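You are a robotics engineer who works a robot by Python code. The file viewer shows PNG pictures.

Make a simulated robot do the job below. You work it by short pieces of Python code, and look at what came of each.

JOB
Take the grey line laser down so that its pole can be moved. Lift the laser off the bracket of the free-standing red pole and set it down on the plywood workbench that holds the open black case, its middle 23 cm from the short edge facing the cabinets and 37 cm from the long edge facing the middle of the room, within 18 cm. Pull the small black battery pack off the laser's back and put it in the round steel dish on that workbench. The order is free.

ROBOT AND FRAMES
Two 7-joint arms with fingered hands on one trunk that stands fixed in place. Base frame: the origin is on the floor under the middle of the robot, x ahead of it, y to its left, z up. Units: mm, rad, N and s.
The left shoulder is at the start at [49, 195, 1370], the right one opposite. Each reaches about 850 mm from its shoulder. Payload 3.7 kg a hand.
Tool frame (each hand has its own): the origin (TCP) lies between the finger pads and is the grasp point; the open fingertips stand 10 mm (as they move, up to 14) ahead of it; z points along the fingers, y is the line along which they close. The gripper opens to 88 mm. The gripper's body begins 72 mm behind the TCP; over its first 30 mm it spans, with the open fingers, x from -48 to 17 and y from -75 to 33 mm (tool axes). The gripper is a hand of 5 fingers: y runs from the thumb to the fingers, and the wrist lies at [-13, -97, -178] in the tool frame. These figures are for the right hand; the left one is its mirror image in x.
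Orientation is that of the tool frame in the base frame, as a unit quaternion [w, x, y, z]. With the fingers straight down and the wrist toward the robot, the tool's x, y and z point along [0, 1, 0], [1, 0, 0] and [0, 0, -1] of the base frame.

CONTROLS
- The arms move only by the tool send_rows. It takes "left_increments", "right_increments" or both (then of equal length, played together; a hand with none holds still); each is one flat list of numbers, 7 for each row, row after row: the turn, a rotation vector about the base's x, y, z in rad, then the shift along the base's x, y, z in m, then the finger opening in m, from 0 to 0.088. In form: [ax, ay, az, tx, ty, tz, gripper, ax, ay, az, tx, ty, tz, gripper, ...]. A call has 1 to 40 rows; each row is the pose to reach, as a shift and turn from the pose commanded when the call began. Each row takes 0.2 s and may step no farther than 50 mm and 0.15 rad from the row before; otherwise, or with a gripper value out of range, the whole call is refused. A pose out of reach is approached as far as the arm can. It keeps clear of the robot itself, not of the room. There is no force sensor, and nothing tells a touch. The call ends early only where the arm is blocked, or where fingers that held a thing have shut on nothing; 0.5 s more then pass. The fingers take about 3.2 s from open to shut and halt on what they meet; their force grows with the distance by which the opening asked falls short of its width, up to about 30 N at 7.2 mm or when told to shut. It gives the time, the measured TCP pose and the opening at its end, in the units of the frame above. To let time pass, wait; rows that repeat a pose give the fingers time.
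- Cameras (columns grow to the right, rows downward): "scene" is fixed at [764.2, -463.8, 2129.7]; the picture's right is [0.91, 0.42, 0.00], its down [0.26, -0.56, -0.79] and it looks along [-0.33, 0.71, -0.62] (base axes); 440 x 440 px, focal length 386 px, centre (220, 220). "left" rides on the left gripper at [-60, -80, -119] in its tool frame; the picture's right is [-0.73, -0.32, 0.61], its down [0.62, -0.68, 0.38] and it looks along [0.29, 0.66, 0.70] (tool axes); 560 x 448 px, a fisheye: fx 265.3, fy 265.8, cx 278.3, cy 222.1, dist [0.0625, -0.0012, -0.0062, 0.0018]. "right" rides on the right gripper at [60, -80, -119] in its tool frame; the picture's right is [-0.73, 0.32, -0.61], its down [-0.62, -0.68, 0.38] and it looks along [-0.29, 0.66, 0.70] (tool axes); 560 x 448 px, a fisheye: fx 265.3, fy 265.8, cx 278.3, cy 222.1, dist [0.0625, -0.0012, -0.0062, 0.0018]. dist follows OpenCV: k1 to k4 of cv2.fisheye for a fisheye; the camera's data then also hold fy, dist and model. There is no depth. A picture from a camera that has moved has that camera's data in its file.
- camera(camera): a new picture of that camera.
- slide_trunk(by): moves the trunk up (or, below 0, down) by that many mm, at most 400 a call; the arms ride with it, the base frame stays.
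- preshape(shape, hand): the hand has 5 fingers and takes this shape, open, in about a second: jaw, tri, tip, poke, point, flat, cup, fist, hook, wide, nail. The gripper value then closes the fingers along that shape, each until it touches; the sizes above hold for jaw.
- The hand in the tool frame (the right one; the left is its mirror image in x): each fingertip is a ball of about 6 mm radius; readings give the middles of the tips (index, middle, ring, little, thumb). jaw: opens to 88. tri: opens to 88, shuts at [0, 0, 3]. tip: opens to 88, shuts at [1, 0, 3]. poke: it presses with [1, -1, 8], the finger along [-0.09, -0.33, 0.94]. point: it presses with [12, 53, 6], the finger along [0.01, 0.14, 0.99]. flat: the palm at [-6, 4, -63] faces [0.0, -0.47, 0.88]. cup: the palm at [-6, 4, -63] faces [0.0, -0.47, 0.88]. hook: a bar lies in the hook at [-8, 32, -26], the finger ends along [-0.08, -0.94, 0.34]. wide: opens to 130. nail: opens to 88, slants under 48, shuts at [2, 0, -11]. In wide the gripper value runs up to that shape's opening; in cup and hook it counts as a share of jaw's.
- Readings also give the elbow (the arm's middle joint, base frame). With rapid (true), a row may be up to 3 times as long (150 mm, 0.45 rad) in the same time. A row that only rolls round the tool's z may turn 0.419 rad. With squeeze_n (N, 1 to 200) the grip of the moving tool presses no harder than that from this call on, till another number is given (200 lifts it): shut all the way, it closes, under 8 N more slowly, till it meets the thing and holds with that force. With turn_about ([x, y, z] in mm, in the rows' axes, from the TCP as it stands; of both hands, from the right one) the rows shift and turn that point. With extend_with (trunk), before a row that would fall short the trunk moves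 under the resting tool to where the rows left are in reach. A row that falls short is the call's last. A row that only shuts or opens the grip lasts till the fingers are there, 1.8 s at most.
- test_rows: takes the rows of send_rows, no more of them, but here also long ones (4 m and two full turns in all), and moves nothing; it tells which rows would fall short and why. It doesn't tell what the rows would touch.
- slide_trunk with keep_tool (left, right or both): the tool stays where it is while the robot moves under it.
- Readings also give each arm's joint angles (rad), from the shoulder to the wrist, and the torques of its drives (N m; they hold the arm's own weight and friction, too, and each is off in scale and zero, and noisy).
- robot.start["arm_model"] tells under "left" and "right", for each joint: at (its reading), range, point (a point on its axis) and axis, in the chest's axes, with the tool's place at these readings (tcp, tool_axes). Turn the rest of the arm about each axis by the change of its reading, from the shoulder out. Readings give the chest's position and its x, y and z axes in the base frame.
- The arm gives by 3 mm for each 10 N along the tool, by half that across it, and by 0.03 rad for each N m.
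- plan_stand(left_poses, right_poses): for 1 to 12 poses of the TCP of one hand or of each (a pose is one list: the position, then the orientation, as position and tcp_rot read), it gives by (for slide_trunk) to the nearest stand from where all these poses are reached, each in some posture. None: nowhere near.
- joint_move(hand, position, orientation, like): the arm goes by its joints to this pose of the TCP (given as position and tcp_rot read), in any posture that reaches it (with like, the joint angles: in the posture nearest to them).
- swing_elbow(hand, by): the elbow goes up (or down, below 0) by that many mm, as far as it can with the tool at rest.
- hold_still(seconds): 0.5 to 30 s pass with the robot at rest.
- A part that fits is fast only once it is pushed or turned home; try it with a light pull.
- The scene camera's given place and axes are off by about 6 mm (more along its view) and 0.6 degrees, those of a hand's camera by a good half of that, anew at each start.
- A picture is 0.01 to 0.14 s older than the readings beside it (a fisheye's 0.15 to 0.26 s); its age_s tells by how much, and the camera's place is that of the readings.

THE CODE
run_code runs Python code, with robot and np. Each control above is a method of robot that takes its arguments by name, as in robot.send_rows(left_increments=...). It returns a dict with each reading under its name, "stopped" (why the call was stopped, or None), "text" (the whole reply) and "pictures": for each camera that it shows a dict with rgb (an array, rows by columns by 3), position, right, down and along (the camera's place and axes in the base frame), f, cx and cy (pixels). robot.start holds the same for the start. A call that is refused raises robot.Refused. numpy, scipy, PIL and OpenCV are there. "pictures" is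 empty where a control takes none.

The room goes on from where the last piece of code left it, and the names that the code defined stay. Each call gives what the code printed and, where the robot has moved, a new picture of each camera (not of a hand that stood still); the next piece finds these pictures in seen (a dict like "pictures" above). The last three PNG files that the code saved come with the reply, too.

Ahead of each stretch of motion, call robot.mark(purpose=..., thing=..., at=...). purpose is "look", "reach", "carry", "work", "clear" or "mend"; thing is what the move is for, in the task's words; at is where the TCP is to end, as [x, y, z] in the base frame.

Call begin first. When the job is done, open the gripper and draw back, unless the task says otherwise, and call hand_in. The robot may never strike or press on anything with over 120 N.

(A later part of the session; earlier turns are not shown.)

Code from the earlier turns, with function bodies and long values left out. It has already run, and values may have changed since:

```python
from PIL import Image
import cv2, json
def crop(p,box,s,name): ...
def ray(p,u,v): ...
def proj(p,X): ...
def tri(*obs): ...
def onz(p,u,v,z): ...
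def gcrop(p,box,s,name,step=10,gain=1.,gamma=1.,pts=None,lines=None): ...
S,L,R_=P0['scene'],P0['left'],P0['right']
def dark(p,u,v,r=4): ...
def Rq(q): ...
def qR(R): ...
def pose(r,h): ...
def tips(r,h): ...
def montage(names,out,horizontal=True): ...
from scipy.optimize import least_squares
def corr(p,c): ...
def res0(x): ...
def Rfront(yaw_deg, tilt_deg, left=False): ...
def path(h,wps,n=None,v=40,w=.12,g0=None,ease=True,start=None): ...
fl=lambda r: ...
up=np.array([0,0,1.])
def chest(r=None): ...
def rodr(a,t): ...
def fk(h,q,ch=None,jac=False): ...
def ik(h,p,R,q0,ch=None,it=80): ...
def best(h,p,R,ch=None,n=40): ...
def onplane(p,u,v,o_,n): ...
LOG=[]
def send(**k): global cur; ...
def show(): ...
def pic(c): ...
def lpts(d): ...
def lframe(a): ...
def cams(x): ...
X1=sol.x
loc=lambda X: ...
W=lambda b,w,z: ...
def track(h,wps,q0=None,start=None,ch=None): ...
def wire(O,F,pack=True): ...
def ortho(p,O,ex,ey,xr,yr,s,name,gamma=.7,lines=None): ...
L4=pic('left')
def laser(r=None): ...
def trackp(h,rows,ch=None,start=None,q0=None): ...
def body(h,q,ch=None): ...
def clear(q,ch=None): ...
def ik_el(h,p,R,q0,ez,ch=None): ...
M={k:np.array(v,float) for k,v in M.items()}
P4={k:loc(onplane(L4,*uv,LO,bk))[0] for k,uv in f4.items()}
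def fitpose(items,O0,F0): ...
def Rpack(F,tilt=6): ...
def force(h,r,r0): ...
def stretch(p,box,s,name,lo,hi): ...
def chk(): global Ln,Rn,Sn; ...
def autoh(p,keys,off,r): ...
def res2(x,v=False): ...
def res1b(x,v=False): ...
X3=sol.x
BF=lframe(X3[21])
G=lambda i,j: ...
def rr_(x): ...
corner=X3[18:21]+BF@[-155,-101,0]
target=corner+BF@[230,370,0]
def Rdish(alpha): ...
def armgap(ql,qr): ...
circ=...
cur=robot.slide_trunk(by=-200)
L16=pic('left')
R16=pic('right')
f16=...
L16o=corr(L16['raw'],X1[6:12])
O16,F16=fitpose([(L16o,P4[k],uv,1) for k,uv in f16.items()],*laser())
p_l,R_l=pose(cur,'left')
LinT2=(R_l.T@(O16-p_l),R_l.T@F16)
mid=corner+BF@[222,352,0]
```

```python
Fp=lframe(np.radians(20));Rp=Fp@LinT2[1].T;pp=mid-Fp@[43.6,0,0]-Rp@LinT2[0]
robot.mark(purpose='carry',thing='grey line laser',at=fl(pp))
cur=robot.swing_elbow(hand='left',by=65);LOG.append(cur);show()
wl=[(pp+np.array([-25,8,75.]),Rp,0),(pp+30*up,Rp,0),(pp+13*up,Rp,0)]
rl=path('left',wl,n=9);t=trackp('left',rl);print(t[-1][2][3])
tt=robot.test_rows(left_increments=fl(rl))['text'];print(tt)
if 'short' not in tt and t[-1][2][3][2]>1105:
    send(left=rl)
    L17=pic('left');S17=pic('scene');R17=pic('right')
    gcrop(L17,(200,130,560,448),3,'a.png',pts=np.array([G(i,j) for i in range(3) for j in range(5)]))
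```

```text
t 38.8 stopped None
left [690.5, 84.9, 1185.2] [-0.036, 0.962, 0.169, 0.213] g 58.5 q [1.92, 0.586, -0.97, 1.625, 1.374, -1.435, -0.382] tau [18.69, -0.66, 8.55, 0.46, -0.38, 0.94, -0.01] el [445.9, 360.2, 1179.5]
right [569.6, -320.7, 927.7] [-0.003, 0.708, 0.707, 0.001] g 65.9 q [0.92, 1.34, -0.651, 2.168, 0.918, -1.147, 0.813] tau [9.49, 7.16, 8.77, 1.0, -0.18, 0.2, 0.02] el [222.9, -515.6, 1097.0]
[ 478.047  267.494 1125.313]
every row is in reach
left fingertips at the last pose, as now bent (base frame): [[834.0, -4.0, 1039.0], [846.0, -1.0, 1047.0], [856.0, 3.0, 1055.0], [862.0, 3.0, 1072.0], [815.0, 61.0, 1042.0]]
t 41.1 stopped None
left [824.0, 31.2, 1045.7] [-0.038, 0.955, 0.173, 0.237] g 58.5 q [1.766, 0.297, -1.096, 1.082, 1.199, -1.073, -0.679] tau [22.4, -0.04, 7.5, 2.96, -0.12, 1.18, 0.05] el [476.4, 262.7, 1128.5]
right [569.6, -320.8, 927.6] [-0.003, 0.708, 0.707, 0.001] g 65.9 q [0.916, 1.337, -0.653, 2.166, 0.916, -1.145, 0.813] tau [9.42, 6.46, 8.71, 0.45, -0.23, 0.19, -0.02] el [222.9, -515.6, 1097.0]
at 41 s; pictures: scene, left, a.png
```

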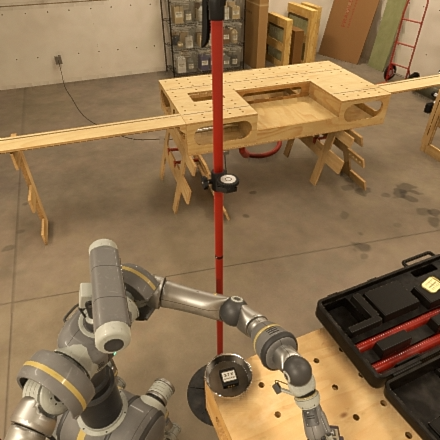

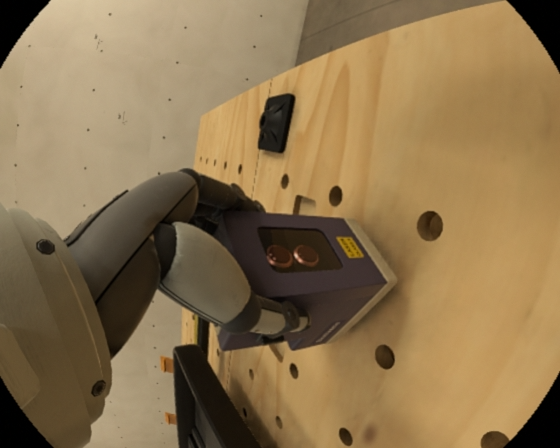

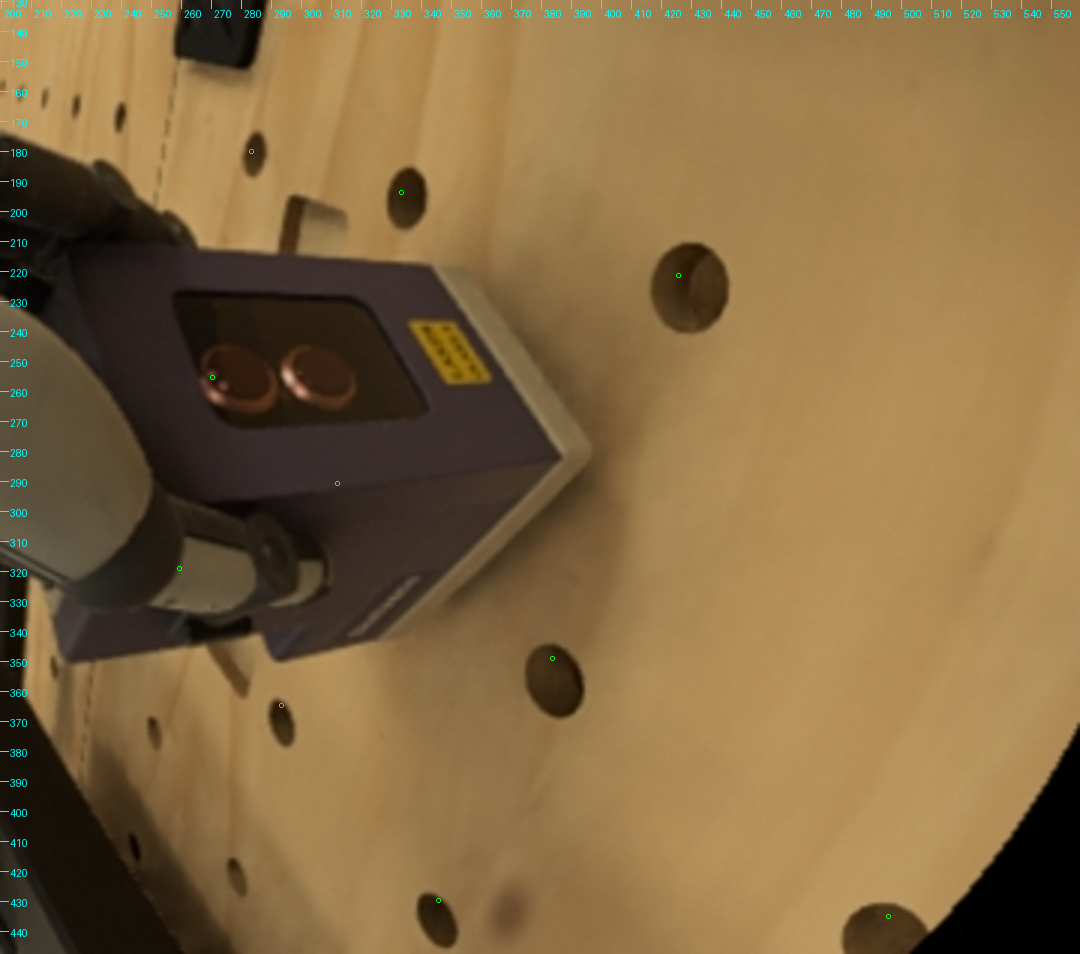

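```python
h17={(0,2):(429.5,225.3),(0,3):(335.2,195.5),(0,4):(284.5,180.8),(1,2):(384.5,356.5),(2,2):(345.5,436.3),(2,3):(293.5,370.3)}
L17o=corr(L17['raw'],X1[6:12]);zs=[]
for sp in(102.3,103.3):
    s=least_squares(lambda x:np.concatenate([proj(L17o,x[:3]+lframe(x[3])@[k[0]*sp,k[1]*sp,0])[0]-uv for k,uv in h17.items()]),X3[18:22]);print(sp,s.x,np.abs(s.fun).max());zs.append(s.x[2])
p_l,R_l=pose(cur,'left');base=p_l+(LinT2[0]+np.array([[0,-30,0],[0,30,0],[87,30,0],[87,-30,0]])@LinT2[1].T)@R_l.T;print(base)
gap=base[:,2].mean()-np.mean(zs);print('gap',gap)
D1=cur;dz=float(np.clip(gap,10,18))
robot.mark(purpose='carry',thing='grey line laser',at=fl(p_l-dz*up))
send(left=[np.r_[0,0,0,0,0,-dz*s/1000,0] for s in(.35,.65,.85,1)])
print(force('left',cur,D1));L18=pic('left')
gcrop(L18,(200,130,560,448),3,'a.png',gamma=.7)
```

```text
102.3 [617.722 165.31  956.768   0.84 ] 1.8575014749669094
103.3 [616.989 166.208 955.191   0.84 ] 1.8575014884469851
[[800.478  55.    970.2  ]
 [821.041  -1.366 970.266]
 [902.772  28.45  970.073]
 [882.209  84.816 970.007]]
gap 14.156290749505501
t 42.4 stopped None
left [823.6, 28.1, 1030.2] [-0.038, 0.955, 0.173, 0.238] g 58.5 q [1.742, 0.298, -1.1, 1.086, 1.187, -1.052, -0.681] tau [21.72, 0.17, 6.82, 2.79, -0.1, 0.81, 0.09] el [475.4, 265.7, 1121.1]
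right [569.4, -320.9, 927.7] [-0.002, 0.707, 0.707, 0.002] g 65.9 q [0.916, 1.337, -0.653, 2.164, 0.916, -1.145, 0.813] tau [9.12, 6.94, 8.22, 0.5, -0.24, 0.35, 0.06] el [222.9, -515.6, 1097.0]
[ 1.25  -0.752  0.995]
at 42 s; pictures: scene, left, a.png
```

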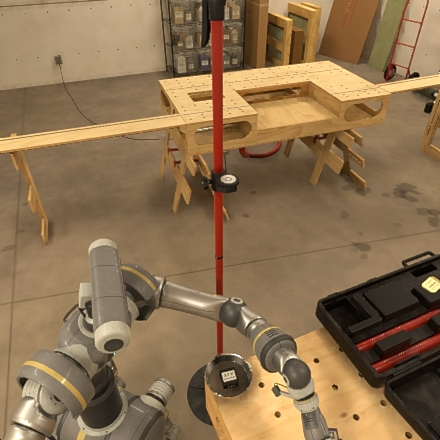

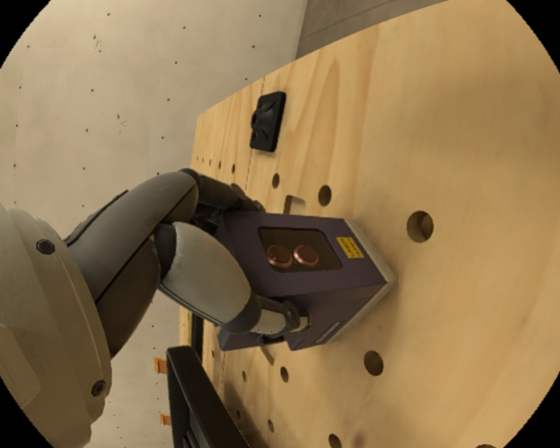

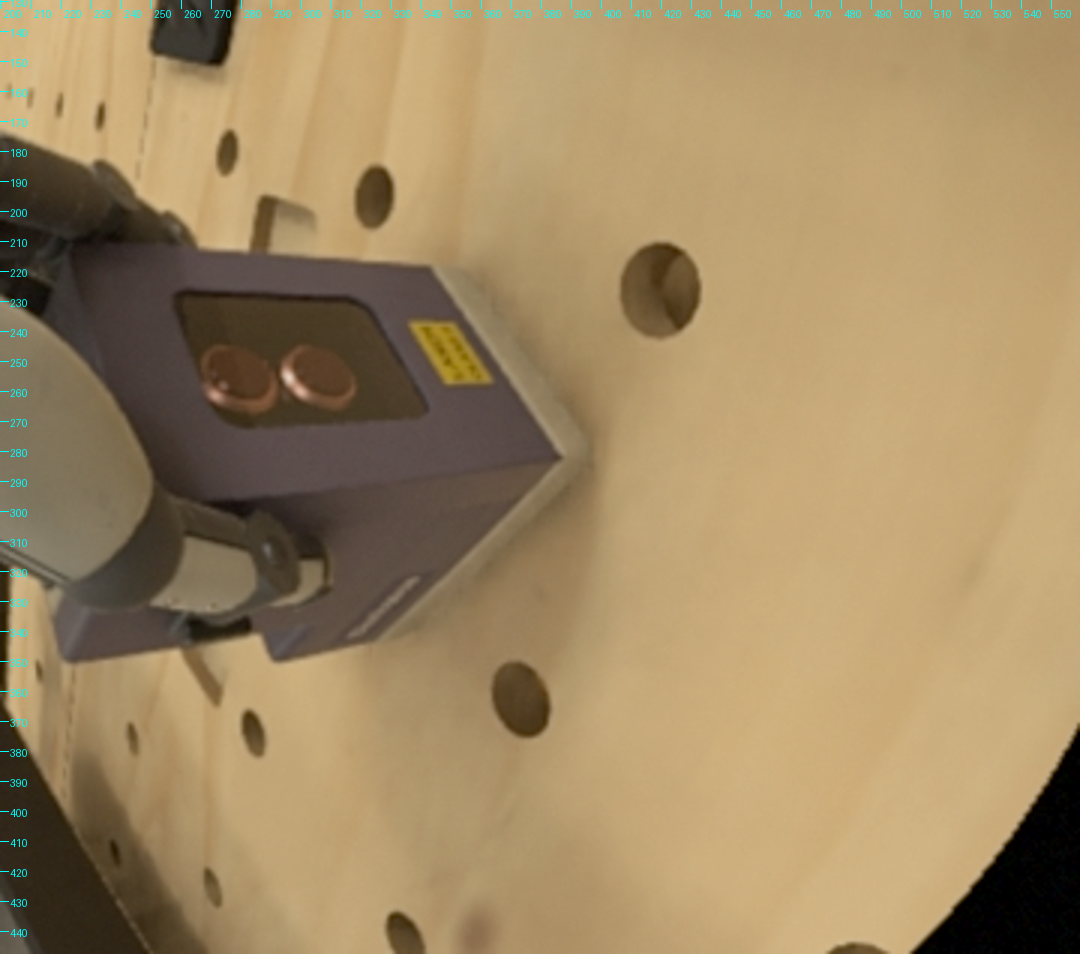

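```python
send(left=[np.r_[0,0,0,0,0,-.0025,0]])
print(force('left',cur,D1))
```

```text
t 42.8 stopped None
left [823.4, 28.3, 1030.0] [-0.038, 0.955, 0.173, 0.239] g 50.4 q [1.74, 0.3, -1.1, 1.087, 1.187, -1.051, -0.681] tau [19.49, 0.88, 6.29, 2.21, -0.15, 0.39, 0.03] el [475.8, 266.5, 1119.4]
right [569.2, -320.9, 927.7] [-0.002, 0.707, 0.707, 0.002] g 65.9 q [0.916, 1.337, -0.653, 2.164, 0.916, -1.145, 0.812] tau [8.81, 6.98, 8.36, 0.44, -0.27, 0.26, 0.14] el [223.4, -512.6, 1095.8]
[ 1.339 -1.493  3.808]
at 43 s; pictures: scene, left
```

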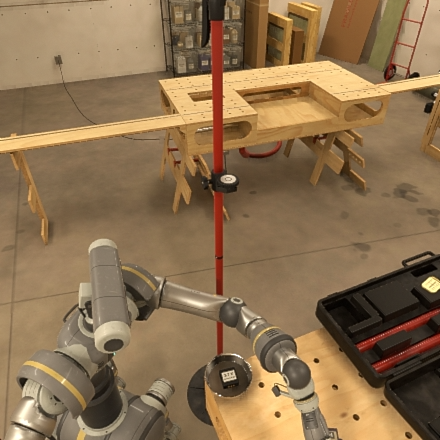

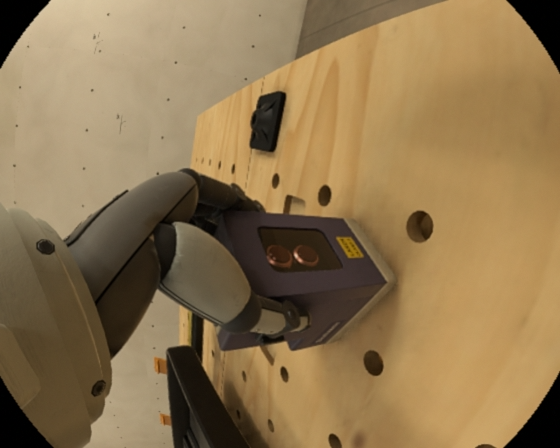

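```python
p_l,R_l=pose(cur,'left');end=p_l-165*R_l[:,2]
robot.mark(purpose='clear',thing='grey line laser',at=fl(end))
send(left=[np.r_[0,0,0,0,0,0,.088]]);print(cur['left_fingertips'])
if cur['left_gripper_width']>80:
    send(left=path('left',[(end,R_l,88)],n=7))
    L19=pic('left');S19=pic('scene')
    gcrop(L19,(250,200,460,420),4.5,'a.png',gamma=.6)
    Image.fromarray(np.hstack([S['rgb'],S19['rgb']])).resize((1496,748),Image.BICUBIC).save('b.png')
```

```text
t 44.9 stopped None
left [824.8, 30.1, 1027.1] [-0.038, 0.955, 0.173, 0.239] g 82.0 q [1.737, 0.297, -1.101, 1.084, 1.183, -1.047, -0.682] tau [19.95, 0.8, 5.94, 1.92, -0.19, 0.35, 0.07] el [474.8, 268.4, 1118.0]
right [569.1, -320.9, 927.8] [-0.002, 0.707, 0.707, 0.002] g 65.9 q [0.916, 1.337, -0.653, 2.164, 0.916, -1.145, 0.813] tau [8.98, 7.05, 8.55, 0.8, -0.24, 0.26, 0.04] el [223.4, -512.6, 1095.8]
[[-4.7, 50.3, 1.8], [9.2, 50.4, 2.4], [23.6, 49.8, 0.2], [35.6, 48.1, -17.5], [0.1, -49.6, 0.3]]
t 46.7 stopped None
left [750.0, 3.9, 1177.1] [-0.038, 0.955, 0.173, 0.239] g 81.4 q [1.95, 0.326, -1.047, 1.333, 1.227, -1.33, -0.429] tau [18.78, 0.2, 6.45, 0.94, -0.03, 0.42, 0.05] el [477.7, 280.5, 1187.4]
right [569.2, -320.8, 927.5] [-0.002, 0.707, 0.707, 0.001] g 65.9 q [0.916, 1.335, -0.654, 2.164, 0.916, -1.145, 0.812] tau [9.69, 7.33, 8.92, 1.15, -0.2, 0.19, 0.11] el [223.4, -512.6, 1095.8]
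at 47 s; pictures: scene, left, a.png, b.png
```

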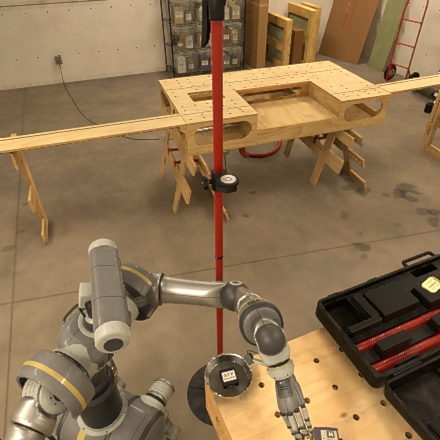

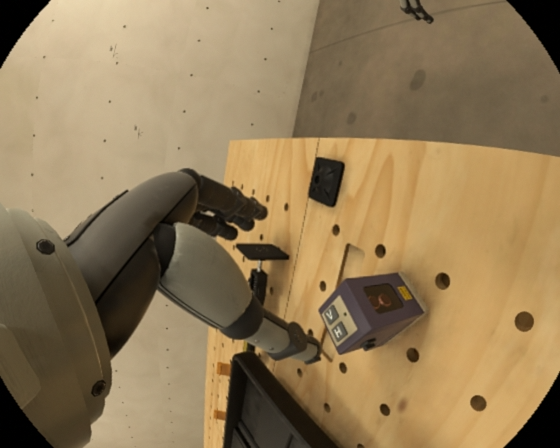

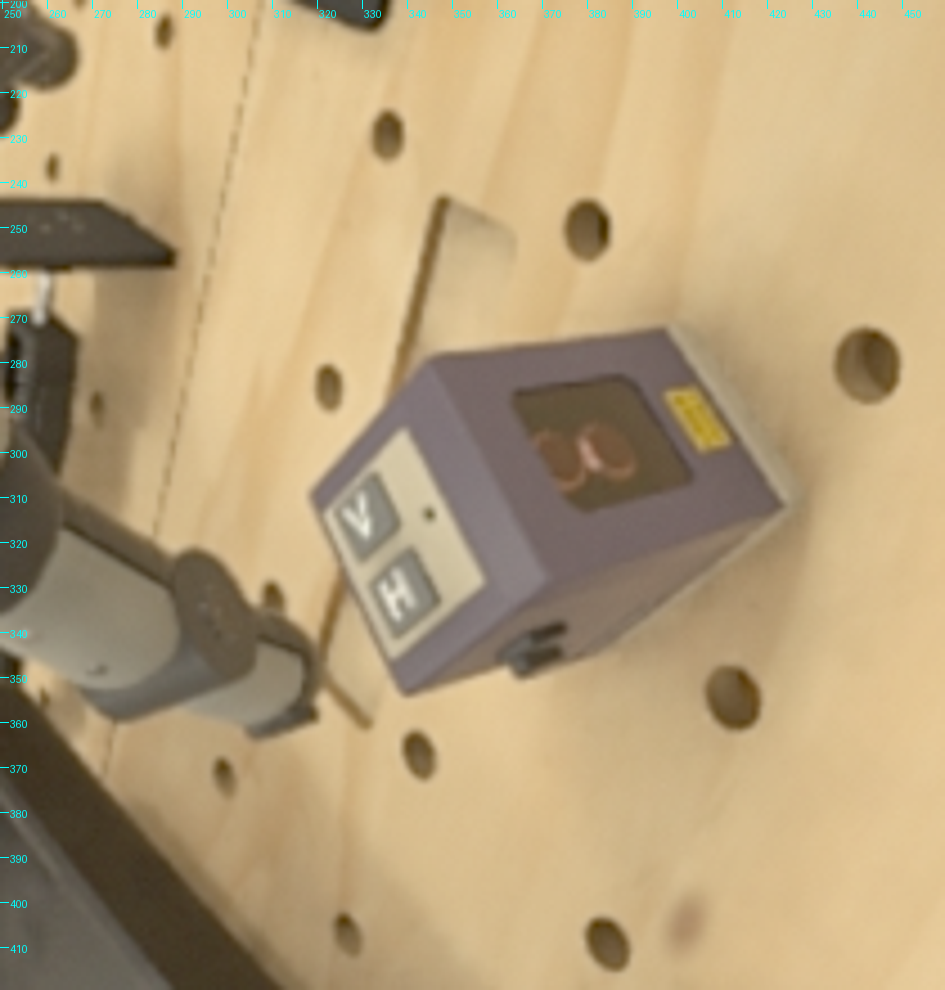

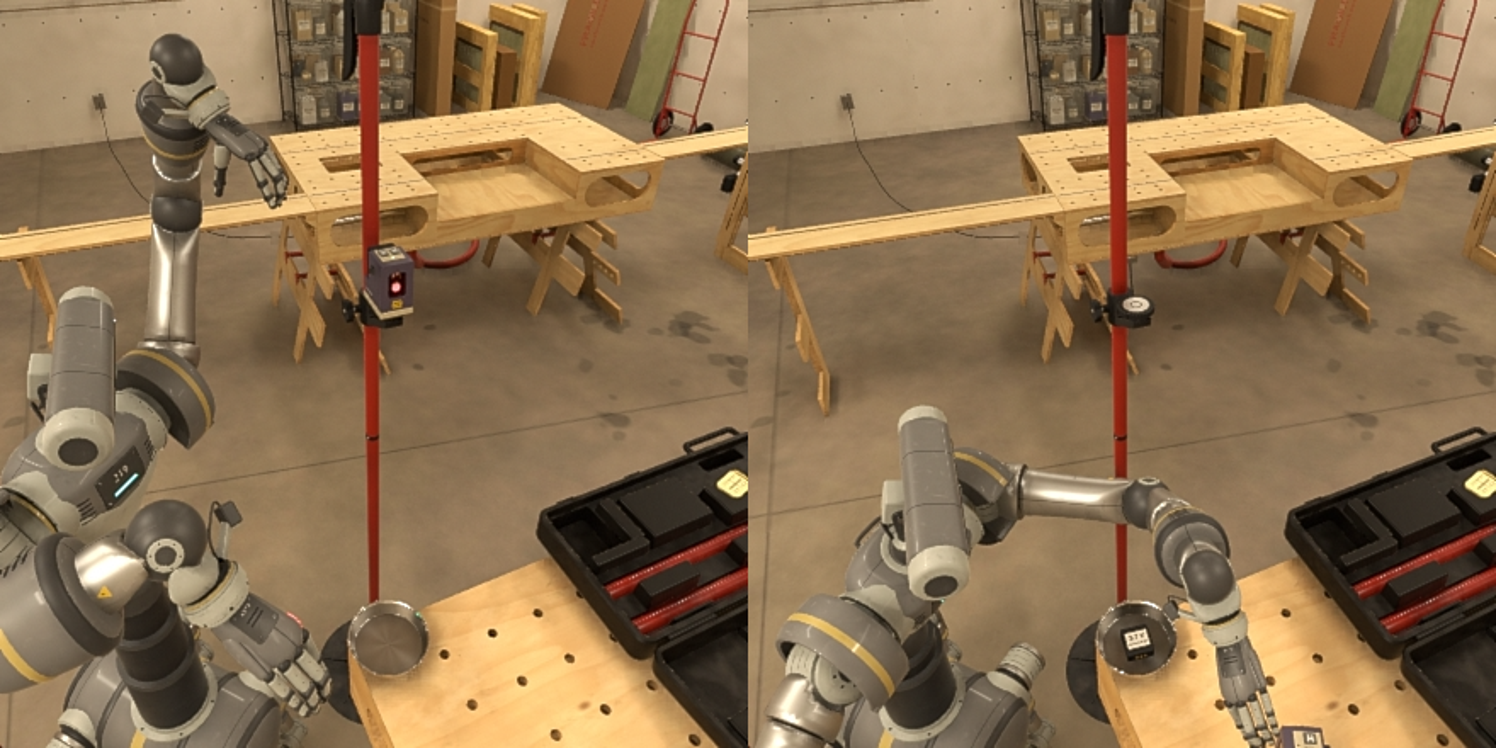

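```python
it=[(L19,M[k],uv,1) for k,uv in dict(LED=(345,313.5),pFL=(357.5,328.5),pFR=(339.3,294.3),pBL=(337.3,345.7),pBR=(321.3,313.5),FLb=(424,311.5),FRb=(397.5,272.3),lab=(404.3,292.5)).items()]
Of,Ff=fitpose(it,mid-Fp@[43.6,0,0],Fp);c=Of+Ff@[43.6,0,0]
print('middle',c,'from short edge, long edge',((c-corner)@BF)[:2],'tilt deg',np.degrees(np.arccos(Ff[2,2])))
```

```text
fit [-1.423  1.788 -4.542 -0.004  0.003 -0.01 ] 0.5228541546257475
middle [851.94   40.322 951.334] from short edge, long edge [220.099 352.527] tilt deg 0.3004546410891507
at 47 s; pictures: none, as the robot has not moved
```

Request:
hand_in()

```text
Handed in.
```

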